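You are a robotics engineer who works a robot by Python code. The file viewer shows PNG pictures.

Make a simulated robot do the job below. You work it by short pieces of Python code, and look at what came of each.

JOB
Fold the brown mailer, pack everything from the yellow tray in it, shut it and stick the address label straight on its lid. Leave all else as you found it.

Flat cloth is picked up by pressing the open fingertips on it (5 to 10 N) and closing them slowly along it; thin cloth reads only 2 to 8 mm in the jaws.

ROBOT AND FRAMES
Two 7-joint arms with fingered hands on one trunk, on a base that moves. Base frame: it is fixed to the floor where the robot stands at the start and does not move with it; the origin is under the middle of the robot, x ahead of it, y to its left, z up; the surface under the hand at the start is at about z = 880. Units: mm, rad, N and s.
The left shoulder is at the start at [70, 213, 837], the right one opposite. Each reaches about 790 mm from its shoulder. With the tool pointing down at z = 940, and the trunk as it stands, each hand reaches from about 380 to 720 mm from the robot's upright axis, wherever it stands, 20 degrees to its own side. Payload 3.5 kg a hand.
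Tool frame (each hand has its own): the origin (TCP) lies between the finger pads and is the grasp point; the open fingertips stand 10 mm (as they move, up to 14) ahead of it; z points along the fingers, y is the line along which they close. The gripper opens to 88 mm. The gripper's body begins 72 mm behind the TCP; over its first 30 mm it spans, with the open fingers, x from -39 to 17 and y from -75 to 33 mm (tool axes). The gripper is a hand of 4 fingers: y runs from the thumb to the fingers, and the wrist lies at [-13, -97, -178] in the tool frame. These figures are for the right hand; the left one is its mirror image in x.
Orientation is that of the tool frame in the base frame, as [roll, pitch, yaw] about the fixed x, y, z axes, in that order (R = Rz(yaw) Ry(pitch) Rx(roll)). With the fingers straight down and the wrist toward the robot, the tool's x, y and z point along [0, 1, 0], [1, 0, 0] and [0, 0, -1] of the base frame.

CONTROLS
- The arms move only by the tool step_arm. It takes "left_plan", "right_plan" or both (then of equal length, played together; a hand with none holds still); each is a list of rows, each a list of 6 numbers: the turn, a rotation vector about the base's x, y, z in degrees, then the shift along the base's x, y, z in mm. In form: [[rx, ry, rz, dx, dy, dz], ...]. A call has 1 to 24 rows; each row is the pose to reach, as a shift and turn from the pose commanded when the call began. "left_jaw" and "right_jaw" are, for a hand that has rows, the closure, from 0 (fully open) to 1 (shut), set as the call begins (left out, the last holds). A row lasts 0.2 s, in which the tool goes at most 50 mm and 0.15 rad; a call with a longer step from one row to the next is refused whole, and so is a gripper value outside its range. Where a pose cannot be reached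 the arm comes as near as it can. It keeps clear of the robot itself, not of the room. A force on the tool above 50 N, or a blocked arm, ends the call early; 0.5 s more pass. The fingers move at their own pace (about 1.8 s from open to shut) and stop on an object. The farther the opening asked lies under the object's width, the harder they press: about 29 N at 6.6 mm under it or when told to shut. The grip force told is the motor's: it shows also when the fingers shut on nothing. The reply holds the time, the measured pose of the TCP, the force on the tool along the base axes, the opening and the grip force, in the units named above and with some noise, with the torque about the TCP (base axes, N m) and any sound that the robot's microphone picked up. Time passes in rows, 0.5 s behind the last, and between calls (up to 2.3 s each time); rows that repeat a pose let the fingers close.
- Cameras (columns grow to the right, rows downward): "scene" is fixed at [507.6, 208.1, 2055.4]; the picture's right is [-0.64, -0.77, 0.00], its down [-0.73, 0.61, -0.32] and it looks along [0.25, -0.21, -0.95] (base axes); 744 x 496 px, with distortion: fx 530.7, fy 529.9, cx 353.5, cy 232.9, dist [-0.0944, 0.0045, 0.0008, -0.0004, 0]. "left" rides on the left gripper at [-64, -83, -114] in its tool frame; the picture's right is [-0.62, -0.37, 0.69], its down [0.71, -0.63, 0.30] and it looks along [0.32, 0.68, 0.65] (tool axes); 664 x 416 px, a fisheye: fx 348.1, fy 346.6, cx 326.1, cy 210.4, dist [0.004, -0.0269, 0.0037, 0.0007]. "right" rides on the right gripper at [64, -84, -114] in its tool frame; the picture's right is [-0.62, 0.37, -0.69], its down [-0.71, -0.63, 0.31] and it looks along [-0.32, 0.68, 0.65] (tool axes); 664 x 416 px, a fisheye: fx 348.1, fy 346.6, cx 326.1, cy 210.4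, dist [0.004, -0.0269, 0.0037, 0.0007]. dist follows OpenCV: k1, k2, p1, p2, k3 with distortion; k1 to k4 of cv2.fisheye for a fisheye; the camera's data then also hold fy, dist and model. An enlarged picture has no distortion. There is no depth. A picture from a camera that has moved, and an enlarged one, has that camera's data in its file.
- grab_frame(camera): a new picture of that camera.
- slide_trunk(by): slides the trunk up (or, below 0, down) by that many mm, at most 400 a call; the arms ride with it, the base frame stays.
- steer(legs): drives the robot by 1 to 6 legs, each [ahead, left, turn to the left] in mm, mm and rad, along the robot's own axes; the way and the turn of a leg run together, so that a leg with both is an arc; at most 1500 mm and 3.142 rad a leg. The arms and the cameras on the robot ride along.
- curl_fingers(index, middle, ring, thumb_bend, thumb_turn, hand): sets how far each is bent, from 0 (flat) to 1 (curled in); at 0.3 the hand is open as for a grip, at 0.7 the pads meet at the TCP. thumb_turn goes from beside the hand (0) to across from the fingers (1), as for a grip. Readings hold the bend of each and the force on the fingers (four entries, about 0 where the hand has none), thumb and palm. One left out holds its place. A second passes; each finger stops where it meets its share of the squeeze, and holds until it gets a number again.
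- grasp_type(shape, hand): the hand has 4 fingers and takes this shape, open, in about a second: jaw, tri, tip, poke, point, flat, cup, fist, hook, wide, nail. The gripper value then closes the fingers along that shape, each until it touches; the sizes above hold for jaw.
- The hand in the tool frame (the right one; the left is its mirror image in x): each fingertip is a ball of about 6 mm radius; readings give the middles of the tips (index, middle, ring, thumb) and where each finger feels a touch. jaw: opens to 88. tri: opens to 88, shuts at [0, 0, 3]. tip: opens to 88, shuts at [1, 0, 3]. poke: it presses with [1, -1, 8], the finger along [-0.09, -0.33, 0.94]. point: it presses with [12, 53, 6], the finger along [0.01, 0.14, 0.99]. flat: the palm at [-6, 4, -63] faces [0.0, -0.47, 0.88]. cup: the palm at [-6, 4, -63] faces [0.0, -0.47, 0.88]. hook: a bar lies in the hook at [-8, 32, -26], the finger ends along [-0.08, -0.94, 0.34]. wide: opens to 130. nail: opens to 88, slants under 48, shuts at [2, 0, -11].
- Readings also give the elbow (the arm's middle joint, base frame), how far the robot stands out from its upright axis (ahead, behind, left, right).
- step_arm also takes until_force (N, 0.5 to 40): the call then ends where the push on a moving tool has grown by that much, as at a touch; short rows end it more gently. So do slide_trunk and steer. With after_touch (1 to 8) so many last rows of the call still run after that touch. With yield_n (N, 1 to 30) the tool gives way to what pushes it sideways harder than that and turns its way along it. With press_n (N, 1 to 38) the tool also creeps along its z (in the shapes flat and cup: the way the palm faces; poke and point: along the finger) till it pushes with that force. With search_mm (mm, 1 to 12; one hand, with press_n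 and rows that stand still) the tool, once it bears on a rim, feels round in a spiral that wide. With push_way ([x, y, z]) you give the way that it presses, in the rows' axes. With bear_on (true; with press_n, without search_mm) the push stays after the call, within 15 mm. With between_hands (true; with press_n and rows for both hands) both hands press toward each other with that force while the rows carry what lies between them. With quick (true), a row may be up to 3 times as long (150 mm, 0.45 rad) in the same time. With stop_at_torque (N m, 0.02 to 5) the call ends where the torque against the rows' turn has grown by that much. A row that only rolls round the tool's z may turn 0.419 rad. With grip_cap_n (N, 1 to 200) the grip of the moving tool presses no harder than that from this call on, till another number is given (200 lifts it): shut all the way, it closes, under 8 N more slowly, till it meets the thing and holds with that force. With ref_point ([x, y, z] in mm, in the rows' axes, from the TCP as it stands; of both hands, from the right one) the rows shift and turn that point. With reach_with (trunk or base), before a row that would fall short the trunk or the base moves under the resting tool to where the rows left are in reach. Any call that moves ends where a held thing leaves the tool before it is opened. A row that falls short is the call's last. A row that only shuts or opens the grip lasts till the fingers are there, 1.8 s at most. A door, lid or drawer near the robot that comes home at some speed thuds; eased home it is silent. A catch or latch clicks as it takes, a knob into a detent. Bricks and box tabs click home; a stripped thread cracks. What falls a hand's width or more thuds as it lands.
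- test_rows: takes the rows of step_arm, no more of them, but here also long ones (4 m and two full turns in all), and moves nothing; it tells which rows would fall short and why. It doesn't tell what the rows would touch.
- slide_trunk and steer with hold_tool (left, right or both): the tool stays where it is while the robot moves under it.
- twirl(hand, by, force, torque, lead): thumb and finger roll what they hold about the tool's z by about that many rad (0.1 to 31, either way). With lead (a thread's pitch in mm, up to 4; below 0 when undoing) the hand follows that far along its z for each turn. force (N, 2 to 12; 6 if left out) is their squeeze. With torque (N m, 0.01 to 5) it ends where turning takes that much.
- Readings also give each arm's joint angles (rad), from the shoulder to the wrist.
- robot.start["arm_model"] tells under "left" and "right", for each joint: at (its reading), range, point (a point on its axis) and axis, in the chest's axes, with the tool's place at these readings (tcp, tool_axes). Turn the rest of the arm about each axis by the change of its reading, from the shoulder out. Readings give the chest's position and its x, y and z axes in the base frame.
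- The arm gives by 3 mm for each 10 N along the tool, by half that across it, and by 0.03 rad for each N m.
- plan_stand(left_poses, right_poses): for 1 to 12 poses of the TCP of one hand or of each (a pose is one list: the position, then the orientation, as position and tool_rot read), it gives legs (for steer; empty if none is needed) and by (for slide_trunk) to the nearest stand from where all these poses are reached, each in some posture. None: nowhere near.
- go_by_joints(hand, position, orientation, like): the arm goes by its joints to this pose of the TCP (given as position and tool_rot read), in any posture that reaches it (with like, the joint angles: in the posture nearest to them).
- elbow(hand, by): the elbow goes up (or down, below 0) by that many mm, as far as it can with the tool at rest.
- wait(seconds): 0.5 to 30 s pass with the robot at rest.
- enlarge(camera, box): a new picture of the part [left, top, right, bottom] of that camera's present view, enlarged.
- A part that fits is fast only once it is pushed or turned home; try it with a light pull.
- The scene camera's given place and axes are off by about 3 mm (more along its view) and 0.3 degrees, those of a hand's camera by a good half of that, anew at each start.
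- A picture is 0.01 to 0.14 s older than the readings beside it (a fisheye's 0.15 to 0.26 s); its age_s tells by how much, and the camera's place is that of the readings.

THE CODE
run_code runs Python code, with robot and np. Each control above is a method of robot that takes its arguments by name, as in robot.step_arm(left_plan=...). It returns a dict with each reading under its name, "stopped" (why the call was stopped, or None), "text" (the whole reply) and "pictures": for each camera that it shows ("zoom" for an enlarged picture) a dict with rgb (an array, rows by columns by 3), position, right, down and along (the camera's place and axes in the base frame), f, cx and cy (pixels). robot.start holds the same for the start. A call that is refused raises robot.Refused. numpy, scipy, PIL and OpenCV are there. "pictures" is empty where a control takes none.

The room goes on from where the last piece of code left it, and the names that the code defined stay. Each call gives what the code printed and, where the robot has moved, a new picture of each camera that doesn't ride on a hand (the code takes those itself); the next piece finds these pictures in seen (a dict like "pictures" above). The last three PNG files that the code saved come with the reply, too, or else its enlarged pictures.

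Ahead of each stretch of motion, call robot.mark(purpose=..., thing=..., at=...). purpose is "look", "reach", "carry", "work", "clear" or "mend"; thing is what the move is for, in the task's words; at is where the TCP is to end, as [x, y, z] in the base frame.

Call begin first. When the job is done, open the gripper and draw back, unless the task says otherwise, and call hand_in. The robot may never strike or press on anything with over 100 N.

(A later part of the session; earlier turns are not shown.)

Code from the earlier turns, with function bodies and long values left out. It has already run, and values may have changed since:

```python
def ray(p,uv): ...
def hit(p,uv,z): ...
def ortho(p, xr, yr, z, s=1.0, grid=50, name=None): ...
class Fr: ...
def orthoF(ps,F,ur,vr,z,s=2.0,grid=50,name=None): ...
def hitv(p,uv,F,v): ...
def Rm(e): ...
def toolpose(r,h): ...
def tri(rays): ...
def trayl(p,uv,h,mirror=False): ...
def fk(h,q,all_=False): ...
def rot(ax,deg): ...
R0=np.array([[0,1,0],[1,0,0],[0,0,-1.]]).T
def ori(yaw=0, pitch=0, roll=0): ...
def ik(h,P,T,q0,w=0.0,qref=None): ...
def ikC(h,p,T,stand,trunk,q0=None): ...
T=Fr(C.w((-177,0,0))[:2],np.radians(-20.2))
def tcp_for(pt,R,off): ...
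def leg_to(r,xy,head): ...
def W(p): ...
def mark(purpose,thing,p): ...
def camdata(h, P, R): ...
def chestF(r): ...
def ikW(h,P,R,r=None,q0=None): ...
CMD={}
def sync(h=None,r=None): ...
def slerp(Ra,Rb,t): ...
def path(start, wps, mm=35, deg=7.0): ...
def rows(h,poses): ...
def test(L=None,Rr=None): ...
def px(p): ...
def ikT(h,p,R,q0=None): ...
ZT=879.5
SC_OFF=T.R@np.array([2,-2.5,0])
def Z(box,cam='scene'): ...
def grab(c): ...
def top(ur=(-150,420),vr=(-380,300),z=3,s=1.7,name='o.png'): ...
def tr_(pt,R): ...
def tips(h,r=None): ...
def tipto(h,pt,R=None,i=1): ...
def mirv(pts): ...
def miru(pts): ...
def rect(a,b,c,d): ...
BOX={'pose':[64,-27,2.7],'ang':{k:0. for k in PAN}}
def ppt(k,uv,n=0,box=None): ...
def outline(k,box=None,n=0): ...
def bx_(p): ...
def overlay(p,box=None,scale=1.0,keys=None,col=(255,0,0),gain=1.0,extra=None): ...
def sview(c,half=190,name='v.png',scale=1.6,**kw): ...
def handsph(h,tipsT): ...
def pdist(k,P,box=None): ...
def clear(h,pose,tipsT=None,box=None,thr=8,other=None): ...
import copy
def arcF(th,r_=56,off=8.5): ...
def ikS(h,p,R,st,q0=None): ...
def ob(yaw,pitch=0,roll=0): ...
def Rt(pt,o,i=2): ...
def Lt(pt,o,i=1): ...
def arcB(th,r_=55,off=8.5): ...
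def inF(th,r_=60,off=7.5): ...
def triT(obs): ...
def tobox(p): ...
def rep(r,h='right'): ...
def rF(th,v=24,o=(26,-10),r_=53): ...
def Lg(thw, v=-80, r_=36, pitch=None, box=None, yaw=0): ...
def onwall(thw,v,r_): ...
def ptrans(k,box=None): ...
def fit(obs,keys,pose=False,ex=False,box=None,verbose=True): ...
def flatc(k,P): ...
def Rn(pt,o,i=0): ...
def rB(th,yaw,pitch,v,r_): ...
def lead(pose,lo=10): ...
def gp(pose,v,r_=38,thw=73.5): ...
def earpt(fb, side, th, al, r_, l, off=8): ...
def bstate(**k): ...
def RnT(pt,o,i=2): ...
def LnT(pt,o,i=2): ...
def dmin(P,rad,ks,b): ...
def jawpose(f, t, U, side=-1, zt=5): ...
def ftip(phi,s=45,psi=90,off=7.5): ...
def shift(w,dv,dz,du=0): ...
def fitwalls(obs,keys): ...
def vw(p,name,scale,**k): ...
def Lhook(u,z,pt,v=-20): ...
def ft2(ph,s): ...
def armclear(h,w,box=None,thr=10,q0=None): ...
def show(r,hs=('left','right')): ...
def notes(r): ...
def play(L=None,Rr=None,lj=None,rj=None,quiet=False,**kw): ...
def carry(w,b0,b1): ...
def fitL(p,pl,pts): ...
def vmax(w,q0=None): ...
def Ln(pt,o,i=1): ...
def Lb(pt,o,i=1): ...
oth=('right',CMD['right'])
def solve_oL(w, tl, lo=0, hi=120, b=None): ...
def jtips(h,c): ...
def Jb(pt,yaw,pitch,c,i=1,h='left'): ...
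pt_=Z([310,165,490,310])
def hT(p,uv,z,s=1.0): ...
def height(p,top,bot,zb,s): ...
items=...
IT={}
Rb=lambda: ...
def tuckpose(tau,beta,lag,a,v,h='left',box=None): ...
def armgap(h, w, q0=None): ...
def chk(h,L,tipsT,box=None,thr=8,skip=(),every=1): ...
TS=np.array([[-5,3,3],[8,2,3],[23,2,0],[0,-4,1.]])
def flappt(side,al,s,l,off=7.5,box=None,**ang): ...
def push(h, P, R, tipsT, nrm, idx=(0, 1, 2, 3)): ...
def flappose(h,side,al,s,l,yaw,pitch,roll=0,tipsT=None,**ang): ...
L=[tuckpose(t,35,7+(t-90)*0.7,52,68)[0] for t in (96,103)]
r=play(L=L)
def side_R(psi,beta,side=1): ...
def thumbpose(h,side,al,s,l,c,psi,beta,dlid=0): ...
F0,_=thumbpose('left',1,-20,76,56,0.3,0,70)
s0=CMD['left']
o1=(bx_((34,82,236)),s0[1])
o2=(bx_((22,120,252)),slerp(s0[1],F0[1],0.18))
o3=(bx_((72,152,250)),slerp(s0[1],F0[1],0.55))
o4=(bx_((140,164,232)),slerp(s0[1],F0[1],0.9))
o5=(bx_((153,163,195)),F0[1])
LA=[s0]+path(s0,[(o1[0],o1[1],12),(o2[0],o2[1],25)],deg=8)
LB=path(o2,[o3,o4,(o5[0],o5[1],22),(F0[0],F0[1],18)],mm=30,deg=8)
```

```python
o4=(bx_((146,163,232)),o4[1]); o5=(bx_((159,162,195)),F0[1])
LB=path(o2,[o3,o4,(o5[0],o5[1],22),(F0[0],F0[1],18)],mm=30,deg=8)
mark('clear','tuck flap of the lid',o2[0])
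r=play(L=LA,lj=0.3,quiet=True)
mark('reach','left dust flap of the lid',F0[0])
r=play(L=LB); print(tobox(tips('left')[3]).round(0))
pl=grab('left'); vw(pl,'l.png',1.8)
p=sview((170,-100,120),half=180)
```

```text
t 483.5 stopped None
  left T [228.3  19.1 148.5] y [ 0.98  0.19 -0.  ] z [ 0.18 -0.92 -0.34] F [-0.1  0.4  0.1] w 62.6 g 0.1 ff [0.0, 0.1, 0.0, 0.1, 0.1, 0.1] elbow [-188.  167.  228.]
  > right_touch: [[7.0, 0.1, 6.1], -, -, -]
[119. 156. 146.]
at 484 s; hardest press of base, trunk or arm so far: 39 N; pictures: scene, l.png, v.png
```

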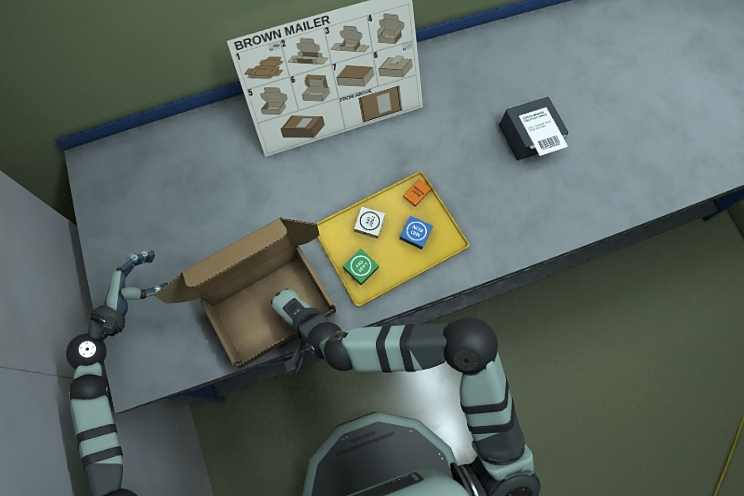

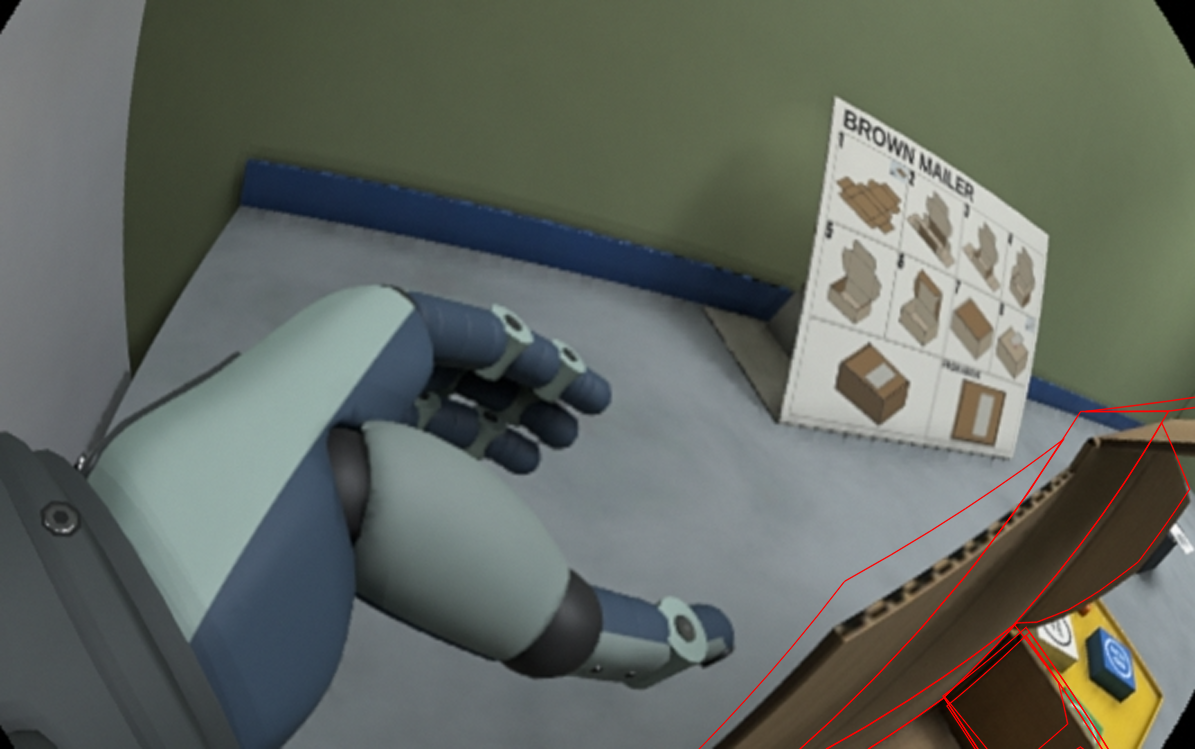

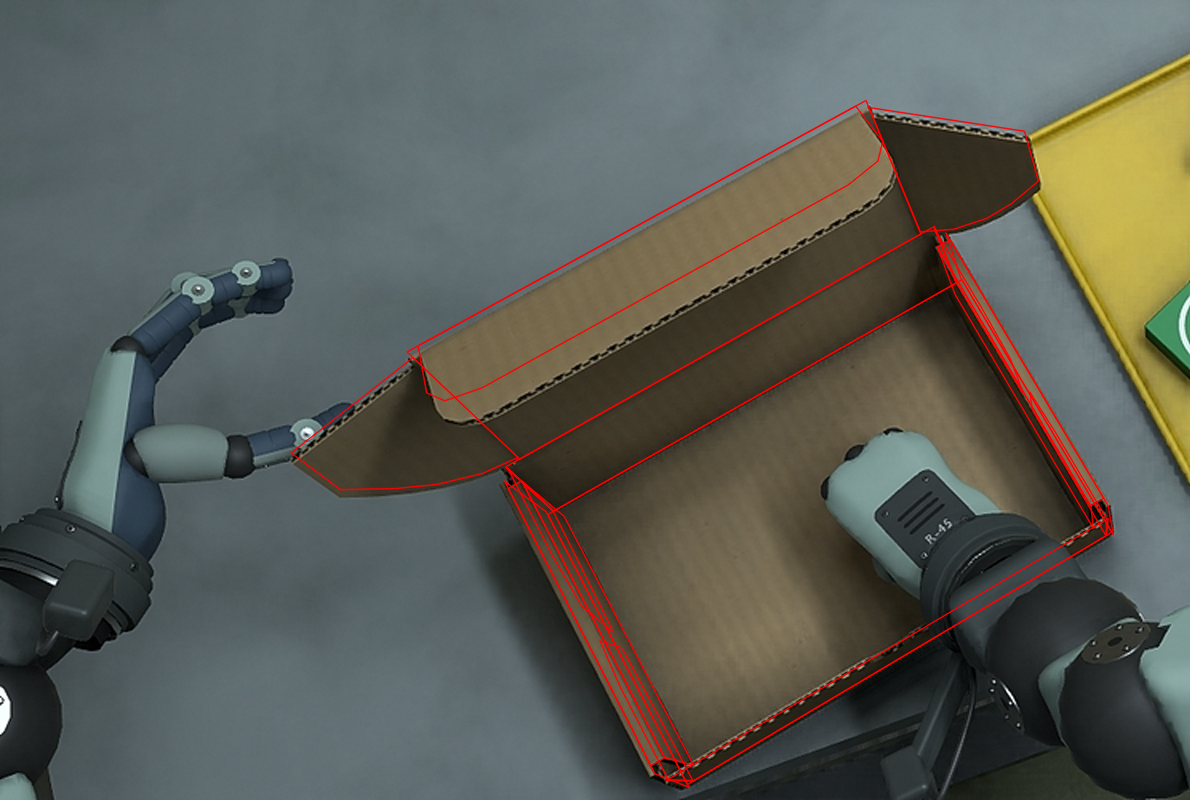

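```python
fit([(p,'tuck',(370,81),(np.array((478,422))+.5)/1.6-.5),(p,'tuck',(370,-81),(np.array((868,204))+.5)/1.6-.5),(p,'lid',(300.5,108),(np.array((413,360))+.5)/1.6-.5),(p,'lid',(300.5,-108),(np.array((868,106))+.5)/1.6-.5)],['tuck','lid'])
S=[thumbpose('left',1,al,74,l,0.3,0,70,dl)[0] for al,l,dl in [(0,55,0),(12,55,6),(28,55,11),(45,54,10),(60,53,7),(75,53,3),(92,52,0)]]
L=path(CMD['left'],[(w[0],w[1],11) for w in S]); print(len(L))
mark('work','left dust flap of the lid',S[-1][0])
r=play(L=L); rep(r,'left'); print(tobox(tips('left')[3]).round(0))
b=bstate(dL=90)
pl=grab('left'); vw(pl,'l.png',1.8,box=b)
p=sview((150,-80,120),half=150,box=b)
```

```text
{'tuck': 54.9, 'lid': 1.7} [ 106.5 -167.5   11.3] dz,pitch,roll(right up) [0 0 0] res mm [ 7.5 -4.4 -3.   1.8 -1.  -0.1  0.9  0.7]
14
   dev left [-1.3  2.1  0.9]
t 487.6 stopped None
  left T [156.1 -37.8 155.3] y [ 0.98  0.19 -0.  ] z [ 0.18 -0.92 -0.34] F [ 0.9  2.6 -0.7] w 63.2 g 0.0 ff [0.0, 0.0, 0.1, 0.1, 2.1, 0.1] elbow [-251.  192.  248.]
  > left_touch: [-, -, -, [-3.8, -44.4, 10.3]]
  > right_touch: [[6.3, 0.1, 5.9], -, -, -]
   F box [ 1.4  2.3 -0.7] [0.0, 0.0, 0.1, 0.1, 2.1, 0.1] [array([110., 112., 158.]), array([111., 117., 145.]), array([111., 126., 134.])]
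[ 35. 116. 155.]
at 488 s; hardest press of base, trunk or arm so far: 39 N; pictures: scene, l.png, v.png
```

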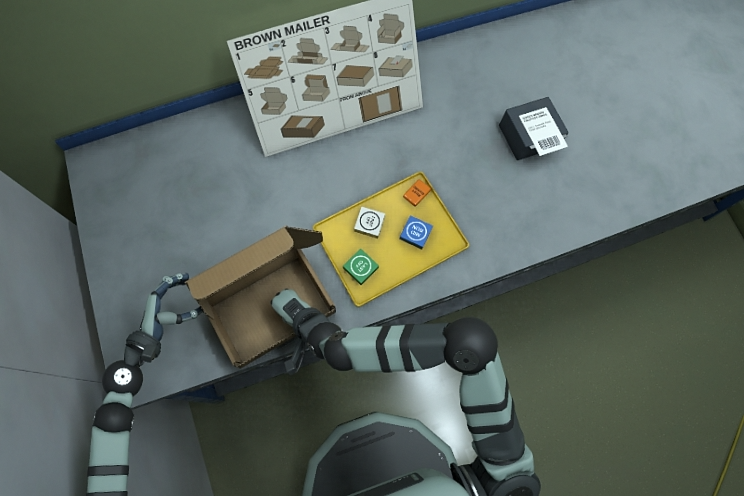

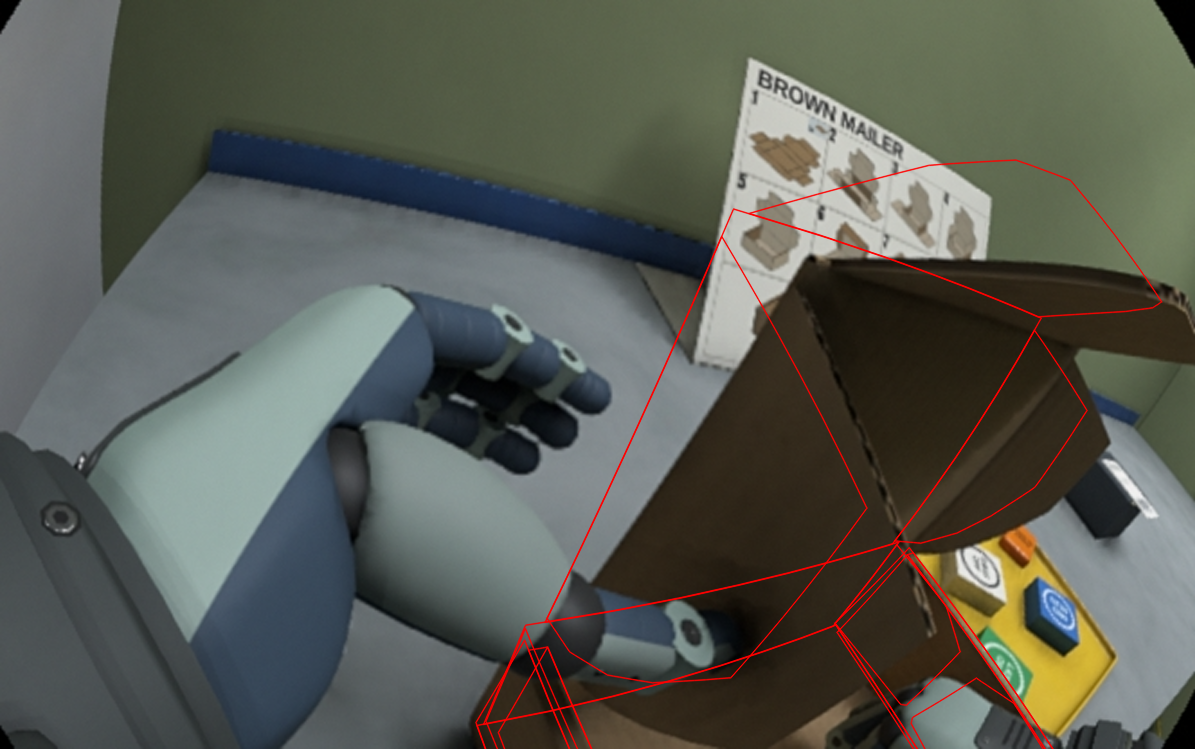

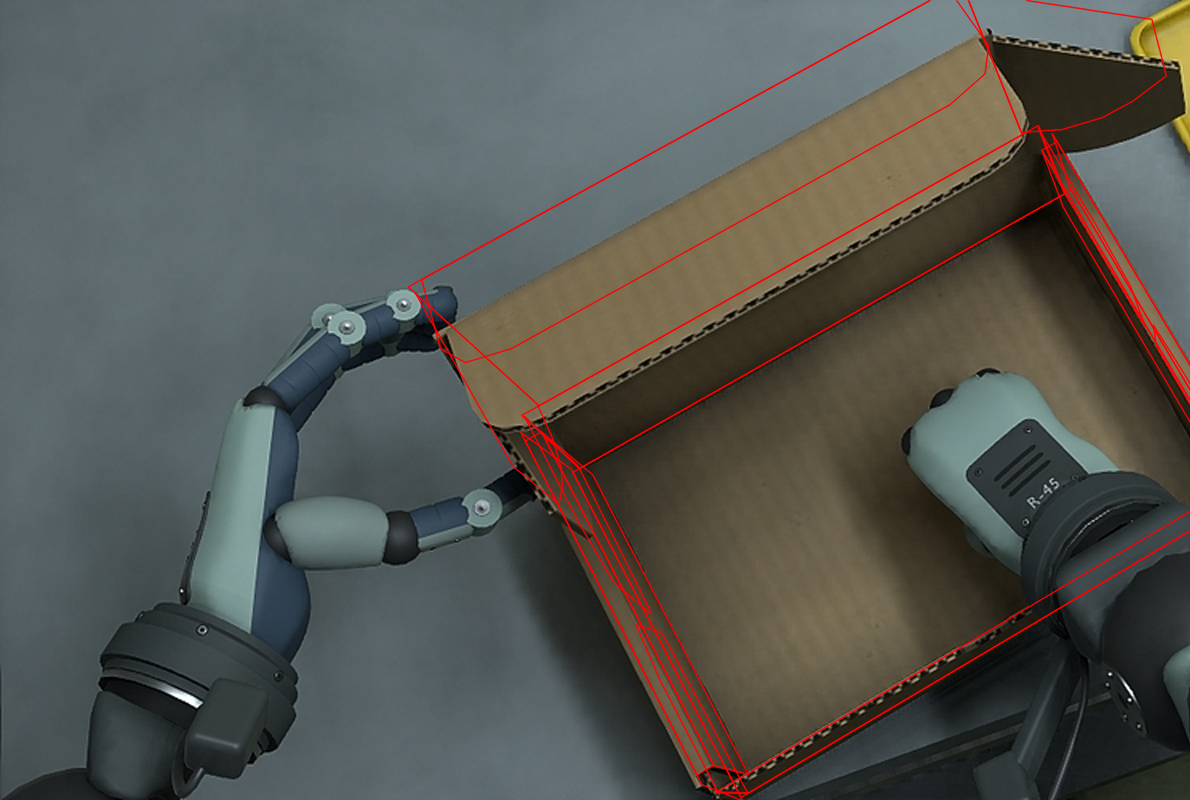

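```python
BOX['ang']['lid']=0
S1=[thumbpose('left',1,al,74,l,0.5,0,70,dl)[0] for al,l,dl in [(104,48,0),(117,46,0),(130,45,-1)]]
S2=[thumbpose('left',1,al,74,l,c,0,70,dl)[0] for al,l,c,dl in [(146,44,0.64,-1),(160,43,0.78,-2),(174,42,0.92,-2)]]
mark('work','left dust flap of the lid',S2[-1][0])
r=play(L=S1,lj=0.5); rep(r,'left'); print(tobox(tips('left')[3]).round(0))
r=play(L=S2+[S2[-1]]*4,lj=1.0); rep(r,'left'); print(tobox(tips('left')[3]).round(0))
b=bstate(dL=172)
pl=grab('left'); vw(pl,'l.png',1.8,box=b)
p=sview((170,-70,120),half=150,box=b)
```

```text
t 489.5 stopped None
  left T [171.1 -66.  157.2] y [0.98 0.19 0.  ] z [ 0.18 -0.92 -0.34] F [-1.6  1.1 -0.3] w 45.5 g 0.1 ff [0.0, 0.1, 0.0, 0.1, 1.9, 0.1] elbow [-231.  181.  254.]
  > left_touch: [-, -, -, [-0.9, -24.6, 5.8]]
  > right_touch: [[7.0, 0.6, 5.6], -, -, -]
   F box [-1.3  1.4 -0.3] [0.0, 0.1, 0.0, 0.1, 1.9, 0.1] [array([112.,  82., 160.]), array([112.,  87., 148.]), array([111.,  95., 135.])]
[ 57.  85. 157.]
t 492.1 stopped None
  left T [184.4 -79.7 153. ] y [0.98 0.19 0.  ] z [ 0.18 -0.92 -0.34] F [ 1.1 -0.1  0.6] w 3.5 g 21.5 ff [11.9, 5.8, 1.0, 0.0, 17.3, 0.0] elbow [-215.  171.  256.]
  > left_touch: [[-4.9, -3.1, 2.1], [5.8, -4.1, 2.7], [22.3, -4.3, -0.9], [-0.8, -12.0, 1.9]]
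  > right_touch: [[5.8, 0.2, 5.8], -, -, -]
   F box [ 1.1 -0.3  0.6] [11.9, 5.8, 1.0, 0.0, 17.3, 0.0] [array([ 94.,  68., 157.]), array([ 93.,  70., 146.]), array([ 94.,  80., 132.])]
[ 78.  69. 152.]
at 493 s; hardest press of base, trunk or arm so far: 39 N; pictures: scene, l.png, v.png
```

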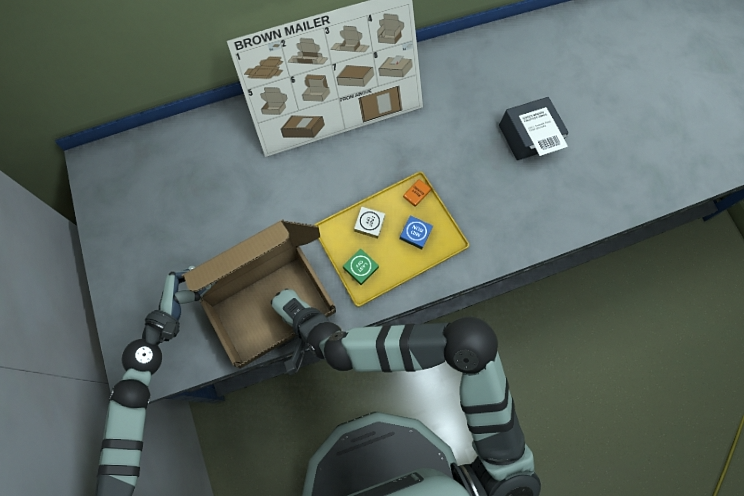

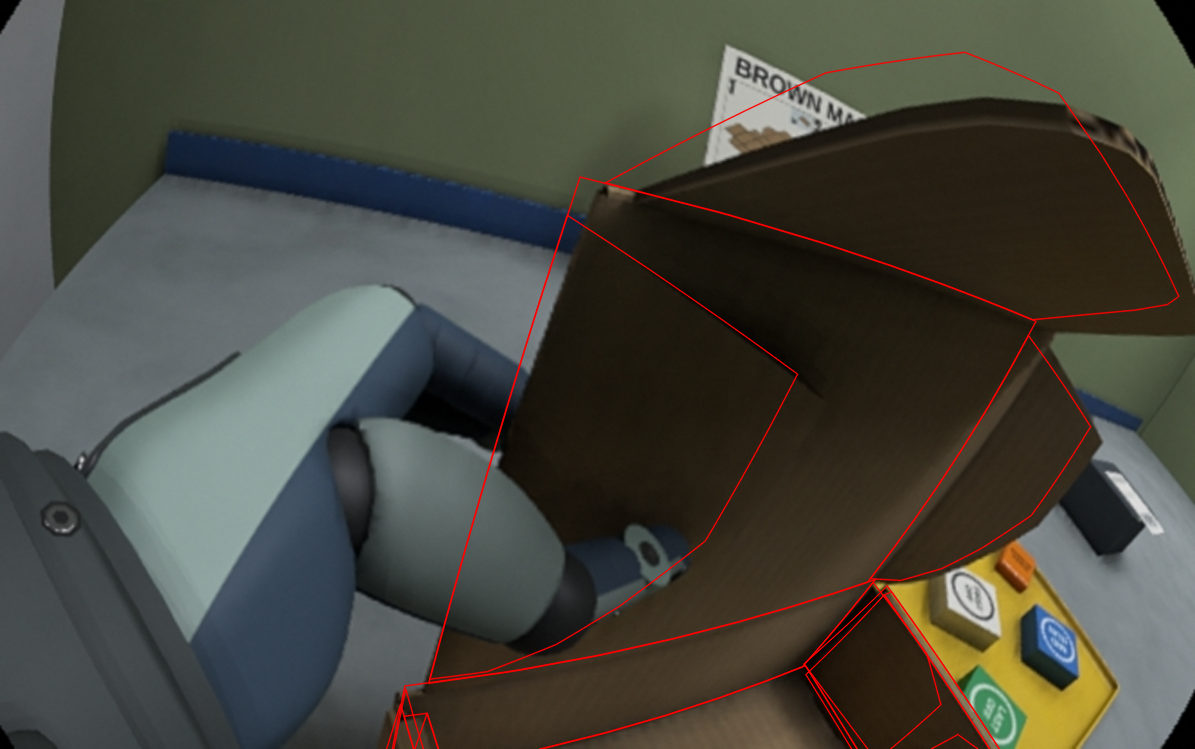

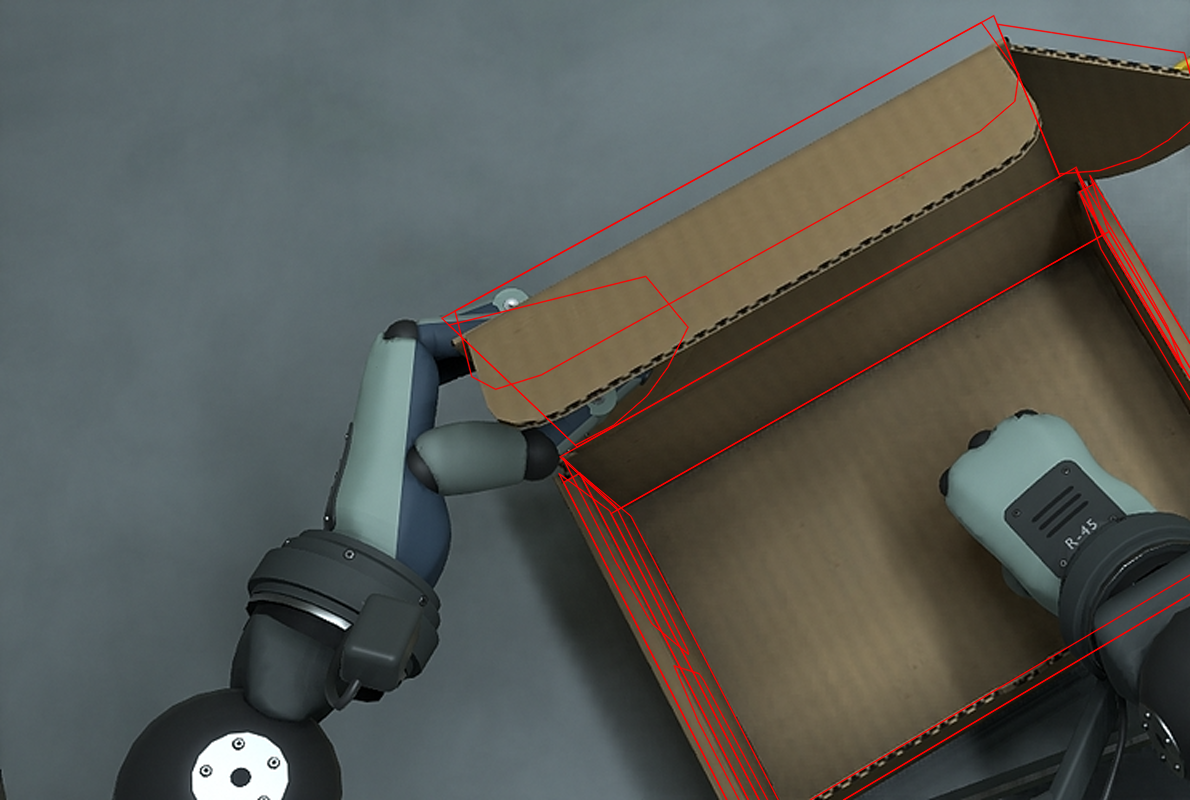

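```python
S3=[thumbpose('left',1,al,74,l,c,0,70,0)[0] for al,l,c in [(160,44,0.75),(140,46,0.55),(115,48,0.4),(90,50,0.4),(62,54,0.4)]]
mark('clear','left dust flap of the lid',S3[-1][0])
r=play(L=S3,lj=0.4); print(tobox(tips('left')[3]).round(0))
b=bstate(dL=92,tuck=68)
pl=grab('left'); vw(pl,'l.png',1.8,box=b)
p=sview((150,-130,120),half=160,box=b)
```

```text
dev left [1.7 3.6 1. ]
t 494.6 stopped None
  left T [159.9  -9.1 155.9] y [0.98 0.19 0.  ] z [ 0.18 -0.92 -0.34] F [-0.2  0.3 -0.2] w 53.2 g 0.0 ff [0.0, 0.0, 0.0, 0.1, 0.1, 0.0] elbow [-255.  196.  243.]
  > right_touch: [[5.5, -1.1, 5.9], -, -, -]
[ 47. 143. 154.]
at 495 s; hardest press of base, trunk or arm so far: 39 N; pictures: scene, l.png, v.png
```

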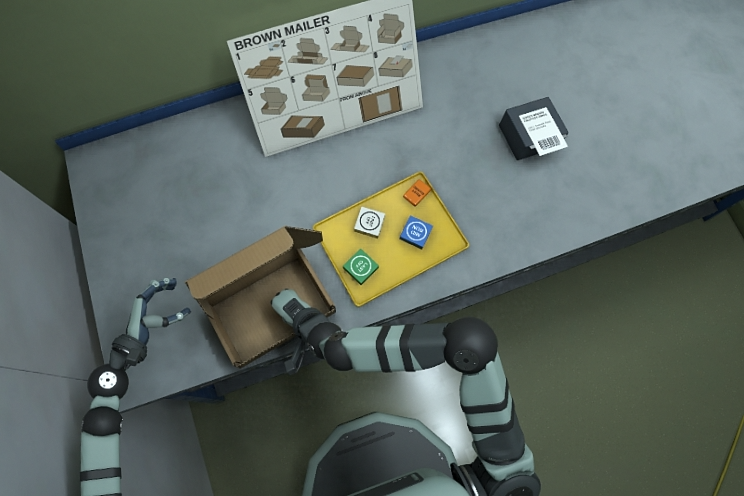

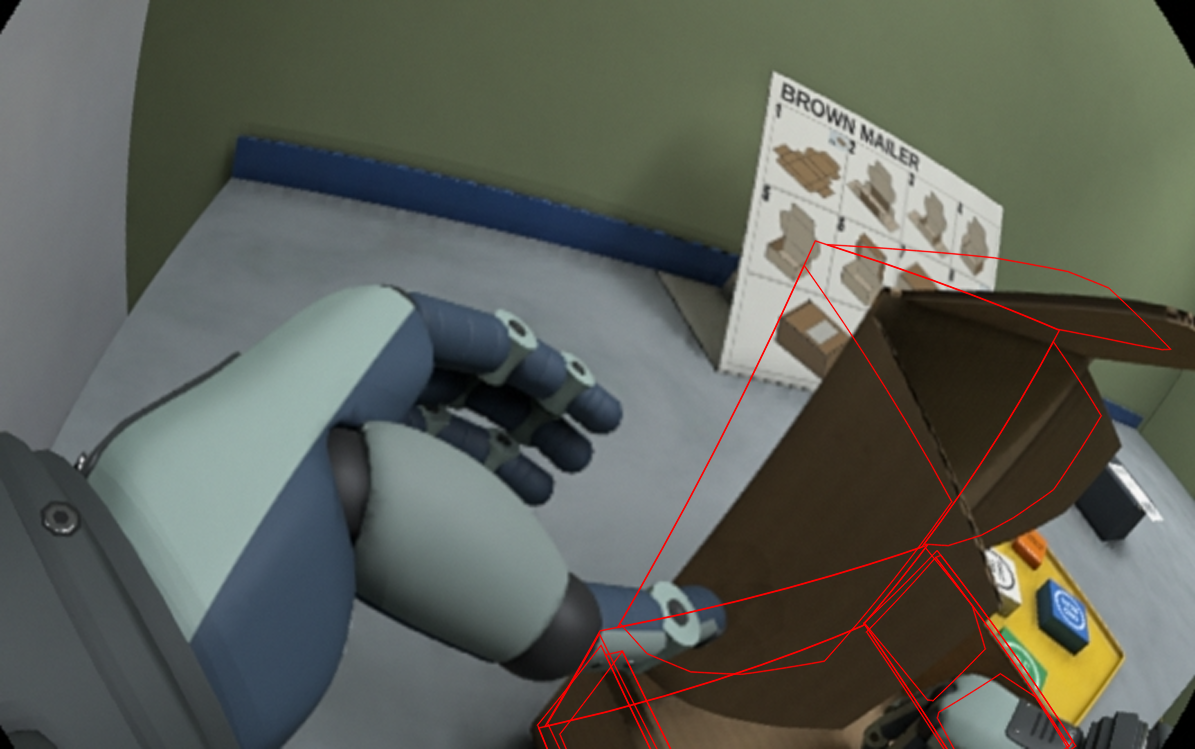

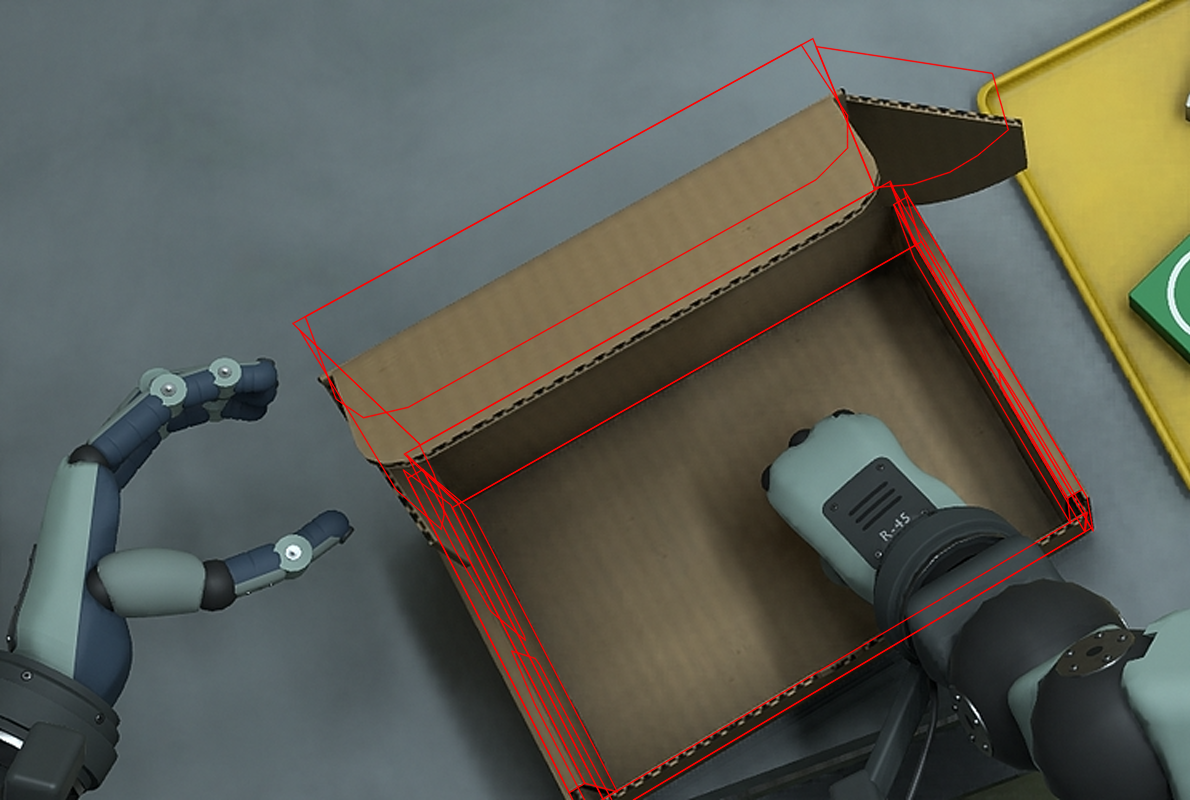

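```python
s16=lambda *a:(np.array(a)+.5)/1.6-.5; s18=lambda *a:(np.array(a)+.5)/1.8-.5
BOX['ang'].update(dL=92,tuck=62,lid=10)
fit([(p,'lid',(300.5,108),s16(318,379)),(p,'lid',(300.5,-108),s16(842,92)),(p,'tuck',(370,81),s16(404,465)),(p,'tuck',(370,-81),s16(868,208)),(p,'dL',(271,173),s16(433,545)),(p,'dL',(217,173),s16(467,567)),(p,'dR',(271,-173),s16(1021,122)),
     (pl,'lid',(300.5,108),s18(884,290)),(pl,'dL',(271,173),s18(1001,612)),(pl,'dL',(217,173),s18(848,728))],['lid','tuck','dL','dR'])
vw(pl,'l.png',1.8); vw(p,'v.png',1.6)
for k,q in [('tuck',(300.5,0)),('tuck',(370,0)),('dL',(271,173)),('dL',(217,173)),('dR',(271,-173)),('dR',(217,-173))]: print(k,tobox(ppt(k,q)).round(0))
```

```text
{'lid': 10.2, 'tuck': 47.4, 'dL': 93.3, 'dR': 32.8} [ 106.5 -167.5   11.3] dz,pitch,roll(right up) [0 0 0] res mm [  1.9   1.7   1.4   0.8   7.2  -6.3 -10.6   2.5  -0.1  -1.2  -0.8  -3.8  -0.3  -0.    0.4   1.7  -5.   -0.8  -6.6  -3.4]
tuck [ 73.   0. 225.]
tuck [ 19.   0. 268.]
dL [ 11. 104. 191.]
dL [ 15. 104. 137.]
dR [  40. -163.  193.]
dR [  44. -163.  139.]
at 495 s; hardest press of base, trunk or arm so far: 39 N; pictures: l.png, v.png
```

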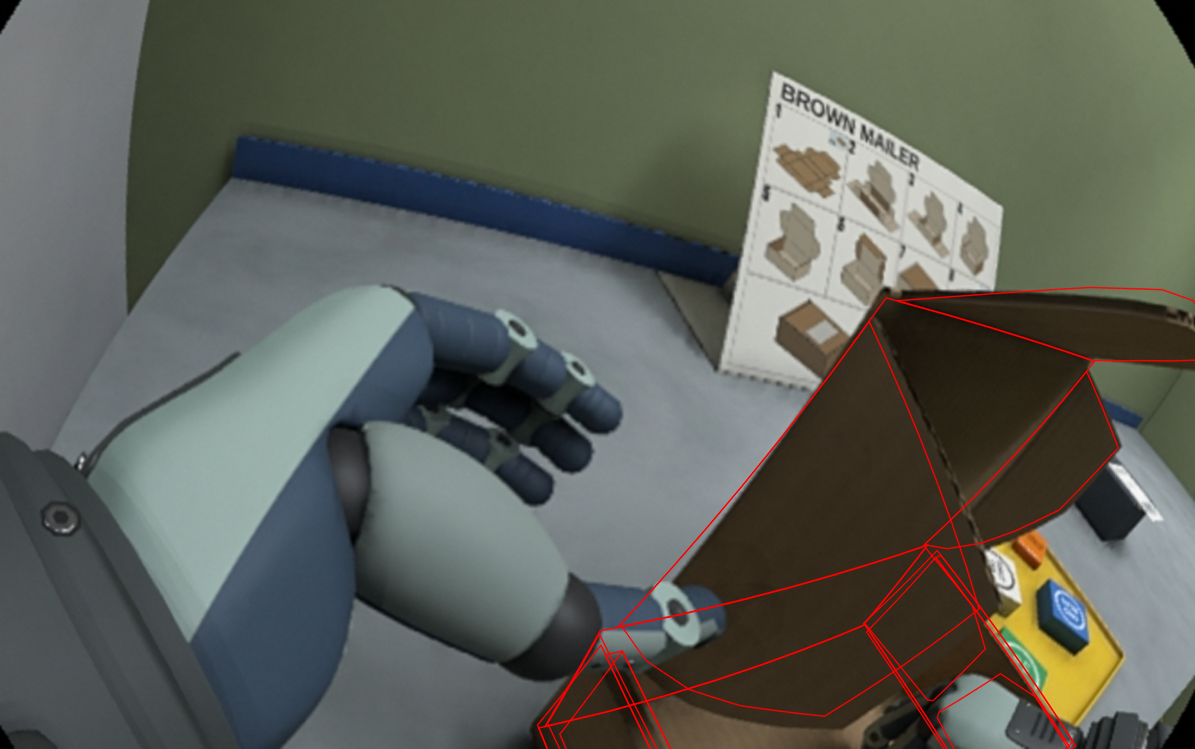

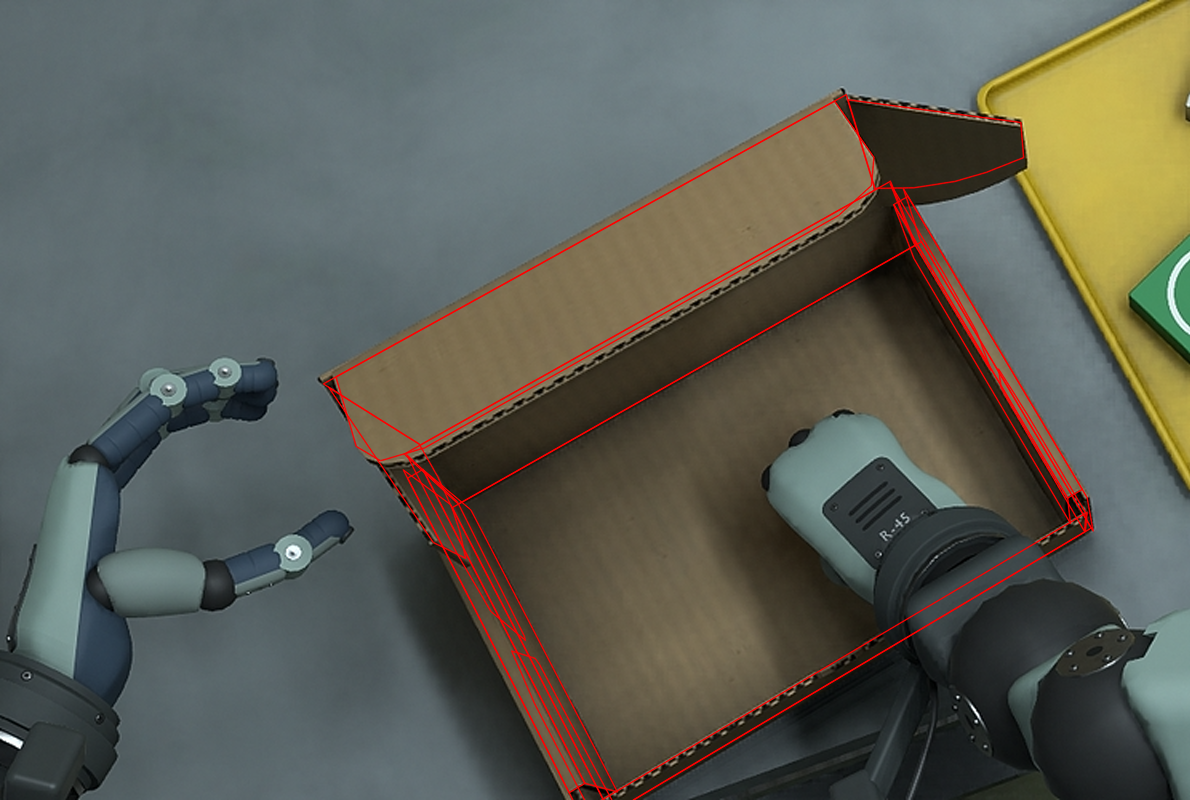

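```python
BOX['ang'].update(tuck=52)
def itemyaw(P,near):
    e=[P[(i+1)%4]-P[i] for i in range(4)]; a=np.array([np.degrees(np.arctan2(x[1],x[0])) for x in e]); a=(a-near+45)%90-45+near; return a.mean()
YAW={k:itemyaw(IT[k],n) for k,n in [('green',25),('white',53),('blue',45),('orange',29)]}; print(YAW)
def grasp(k,z=16):
    R=ori(YAW[k]); C=IT[k].mean(0); return (np.array([C[0],C[1],z])+3*R[:,0],R)
def up(w,z): return (np.array([w[0][0],w[0][1],z]),w[1])
Gg=grasp('green')
s0=CMD['right']; print(tobox(s0[0]))
RA=path(s0,[(bx_((-10,-22,40)),s0[1],16),(bx_((-18,-45,106)),ob(10,6),36),(bx_((-22,-150,108)),slerp(ob(10,6),Gg[1],0.7),40),(up(Gg,85)[0]+[0,12,0],Gg[1],36),(up(Gg,52)[0],Gg[1],25)])
chk('right',RA,jtips('right',0.12),every=1)
WL=(bx_((-20,205,195)),ob(-50,12))
LA=path(CMD['left'],[(bx_((50,160,175)),slerp(CMD['left'][1],WL[1],0.4)),WL],deg=7.5)
chk('left',LA,jtips('left',0.4),every=2); print(len(RA),len(LA))
for k in IT: w=grasp(k); print(k,ikT('right',w[0],w[1])[1].round(1),ikT('right',up(w,70)[0],w[1])[1].round(1))
t=test(L=LA,Rr=RA)
```

```text
{'green': np.float64(24.891971258654632), 'white': np.float64(53.07778111728156), 'blue': np.float64(44.57880035058048), 'orange': np.float64(28.29295180284427)}
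[ -9.89 -21.09  10.4 ]
0 [-10. -22.  25.] e 0 vmax -240 gap 303 {'base:thumb': 5, 'F:thumb': -2, 'table:thumb': 8} {}
1 [-10. -22.  40.] e 0 vmax -241 gap 303 {'F:thumb': -1} {}
2 [-14. -33.  73.] e 0 vmax -248 gap 308 {'F:thumb': 6} {}
3 [-18. -45. 106.] e 0 vmax -255 gap 318 {} {}
4 [-19. -80. 107.] e 0 vmax -289 gap 351 {} {}
5 [ -21. -115.  107.] e 0 vmax -323 gap 385 {} {}
6 [ -22. -150.  108.] e 0 vmax -357 gap 419 {'dR:ring': 8} {}
7 [ -20. -177.   96.] e 0 vmax -383 gap 444 {} {}
8 [ -18. -205.   85.] e 0 vmax -409 gap 469 {} {}
9 [ -19. -211.   68.] e 0 vmax -415 gap 473 {} {}
10 [ -20. -216.   52.] e 0 vmax -421 gap 478 {} {}
0 [ 75. 145. 159.] e 0 vmax 194 gap 310 {} {}
2 [ 62. 153. 167.] e 0 vmax 188 gap 318 {} {}
4 [ 50. 160. 175.] e 0 vmax 178 gap 323 {} {}
6 [ 30. 173. 181.] e 0 vmax 169 gap 328 {} {}
8 [ 10. 186. 186.] e 0 vmax 177 gap 331 {} {}
10 [-10. 199. 192.] e 0 vmax 185 gap 331 {} {}
11 [-20. 205. 195.] e 0 vmax 187 gap 330 {} {}
11 12
green 0.0 0.0
white 0.0 0.0
blue 0.0 0.0
orange 0.0 0.0
every row is in reach
left fingertips at the last pose, as now bent (base frame): [[818.0, 381.0, 1078.0], [830.0, 388.0, 1078.0], [842.0, 395.0, 1082.0], [789.0, 439.0, 1066.0]]
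right fingertips at the last pose, as now bent (base frame): [[736.0, -3.0, 909.0], [733.0, -17.0, 912.0], [742.0, -31.0, 911.0], [746.0, -9.0, 912.0]]
at 497 s; hardest press of base, trunk or arm so far: 39 N; pictures: scene
```

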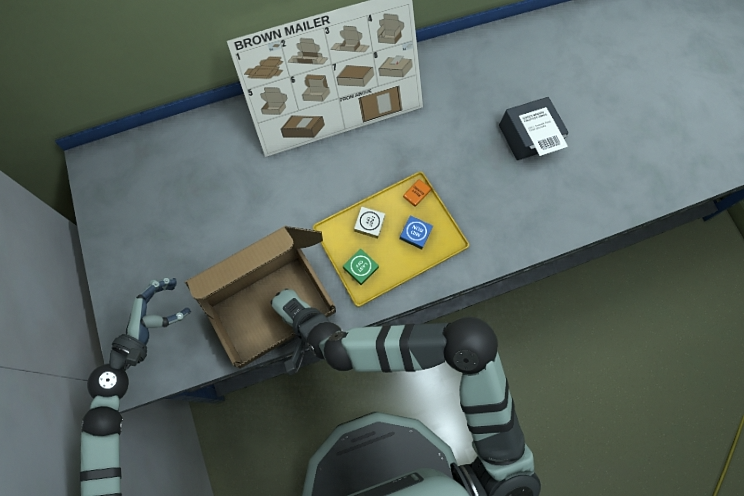

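```python
mark('clear','mailer base',bx_((-10,-25,70)))
r=play(L=LA[:4],Rr=[(bx_((-10,-21,26)),s0[1]),(bx_((-10,-22,48)),s0[1]),(bx_((-11,-26,74)),s0[1]),(bx_((-13,-32,100)),s0[1])],quiet=True); sync('right'); print(tobox(CMD['right'][0]))
RA=path(CMD['right'],[(bx_((-22,-62,108)),ob(10,6),36),(bx_((-32,-150,108)),slerp(ob(10,6),Gg[1],0.7),42),(up(Gg,84)[0]+[-4,10,0],Gg[1],36),(up(Gg,52)[0],Gg[1],22)])
mark('reach','green item LAST OFF',Gg[0])
r=play(L=LA[4:],Rr=RA,rj=0.1,grip_cap_n=18)
pr=grab('right'); vw(pr,'r.png',1.8,extra=list(IT['green'])+list(IT['white'])+list(IT['blue'])+list(IT['orange']))
p=sview((130,-280,30),half=190,extra=list(IT['green']))
```

```text
dev right [ -2.6  -2.1 -20.1]
[-15.93 -33.58  79.9 ]
   dev left [ 1.4  2.2 -0.7]
t 501.6 stopped None
  left T [ 48.2  31.8 194.3] y [ 0.76 -0.62  0.2 ] z [ 0.16 -0.13 -0.98] F [-0.3  0.4 -0.1] w 52.9 g 0.0 ff [0.0, 0.1, 0.1, 0.0, 0.0, 0.0] elbow [-313.  185.  297.]
  right T [ 130.1 -383.4   51.2] y [ 0.91  0.42 -0.  ] z [-0. -0. -1.] F [-0.3  0.1 -0.6] w 79.1 g 0.1 ff [0.0, 0.0, 0.0, 0.1, 0.1, 0.0] elbow [-165. -607.  316.]
at 502 s; hardest press of base, trunk or arm so far: 39 N; pictures: scene, r.png, v.png
```

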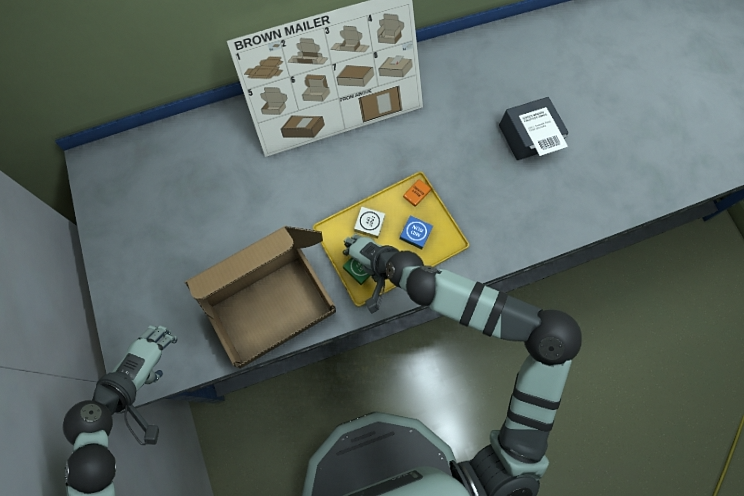

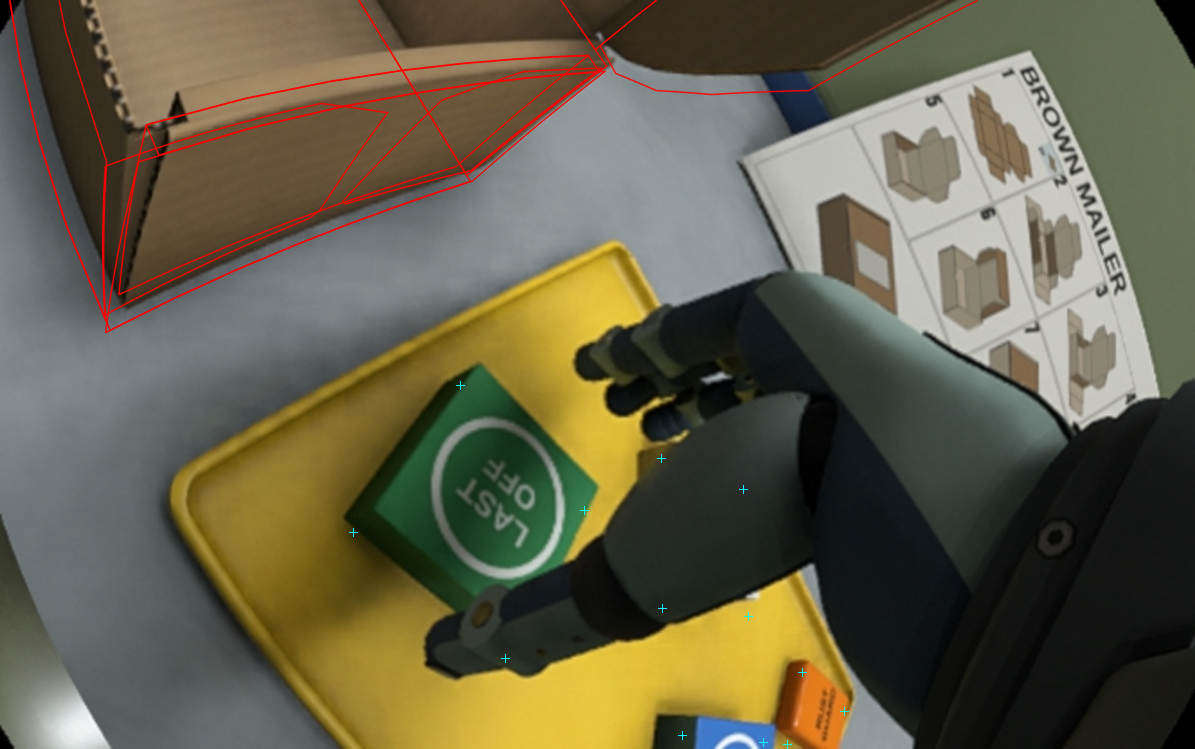

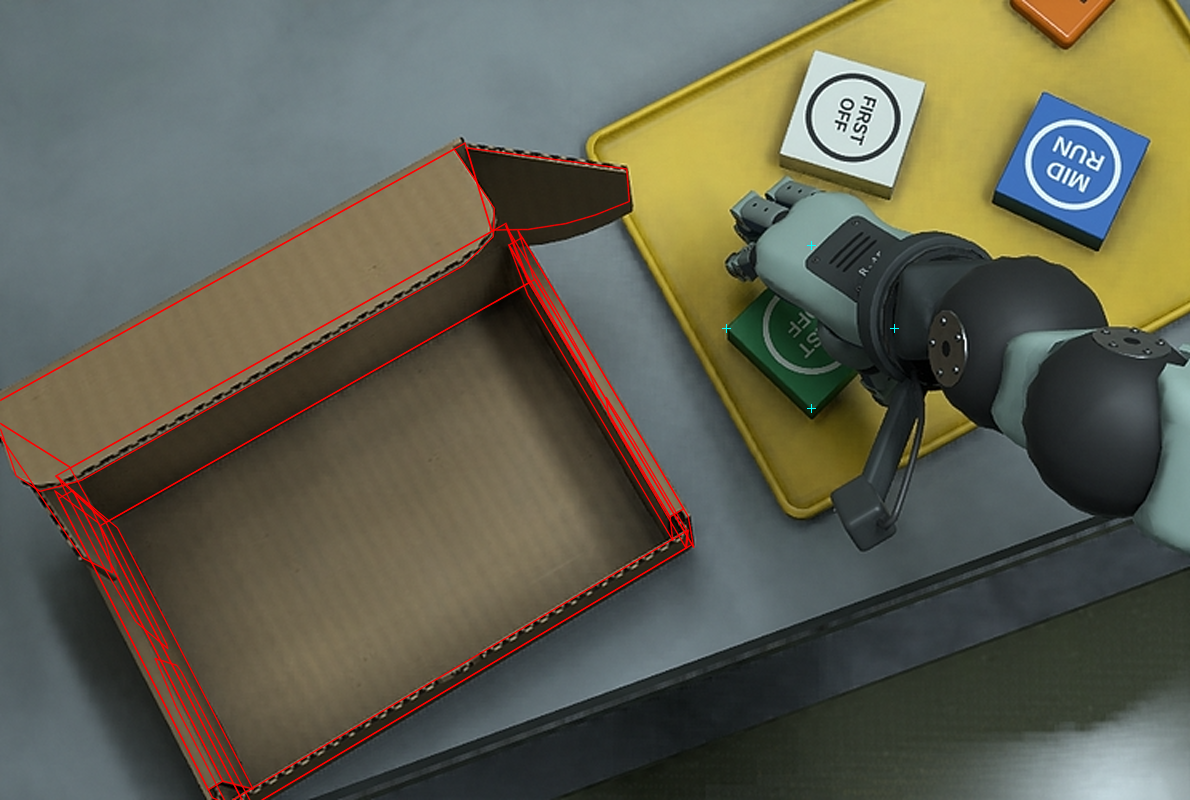

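```python
obs=[((480,363),(427,516)),((599,488),(536,626)),((362,512),(315,625))]
# match by nearest
for uv,_ in obs:
    P=hT(pr,uv,22.5,1.8); i=int(np.argmin(np.linalg.norm(IT['green']-P,axis=1)))
    print(P.round(1),IT['green'][i].round(1),(P-IT['green'][i]).round(1),triT([(pr,s18(*uv)),(pt_,s18(*items['green'][i]))]))
print(hT(pr,(345,518),2.5,1.8).round(1), hT(pr,(125,307),0,1.8).round(1), bx_((-78,-120,0)).round(1))
print(hT(pr,(805,660),18,1.8).round(1), IT['orange'].round(0)); print(pr.get('age_s'))
```

```text
[ 153.8 -343.6   22.5] [ 143.5 -348.1   22.5] [10.3  4.5  0. ] (array([ 138.6, -346.2,   40.4]), array([0.6, 0.6]))
[ 179.2 -397.    22.5] [ 168.9 -400.9   22.5] [10.4  3.8  0. ] (array([ 165.6, -396.6,   35.3]), array([2.8, 2.8]))
[  97.1 -368.9   22.5] [  92.5 -372.7   22.5] [4.5 3.8 0. ] (array([  87.8, -369.3,   42.6]), array([1.5, 1.5]))
[ 100.8 -369.5    2.5] [  61.1 -292.9    0. ] [  53.5 -300.5    0. ]
[ 266.6 -535.8   18. ] [[ 287. -592.   18.]
 [ 254. -610.   18.]
 [ 227. -559.   18.]
 [ 260. -539.   18.]]
0.169
at 502 s; hardest press of base, trunk or arm so far: 39 N; pictures: none, as the robot has not moved
```

```python
tp=tips('right'); print(tp)
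pr=grab('right'); vw(pr,'r.png',1.8,extra=list(tp),keys=[],gain=1.5)
p=sview(tuple(tp[:3].mean(0)),half=75,extra=list(tp),keys=[])
p2=sview(tuple(tips('left')[:3].mean(0)),half=75,extra=list(tips('left')),keys=[],name='l.png')
print(SC_OFF, T.l(pr['position'])-[0,0,ZT])
```

```text
[[ 168.8 -359.4   47.2]
 [ 174.5 -373.1   48.1]
 [ 181.2 -385.6   51.1]
 [  88.8 -402.9   49.5]]
[ 1.01 -3.04  0.  ] [  27.96 -360.72  168.3 ]
at 502 s; hardest press of base, trunk or arm so far: 39 N; pictures: r.png, v.png, l.png
```

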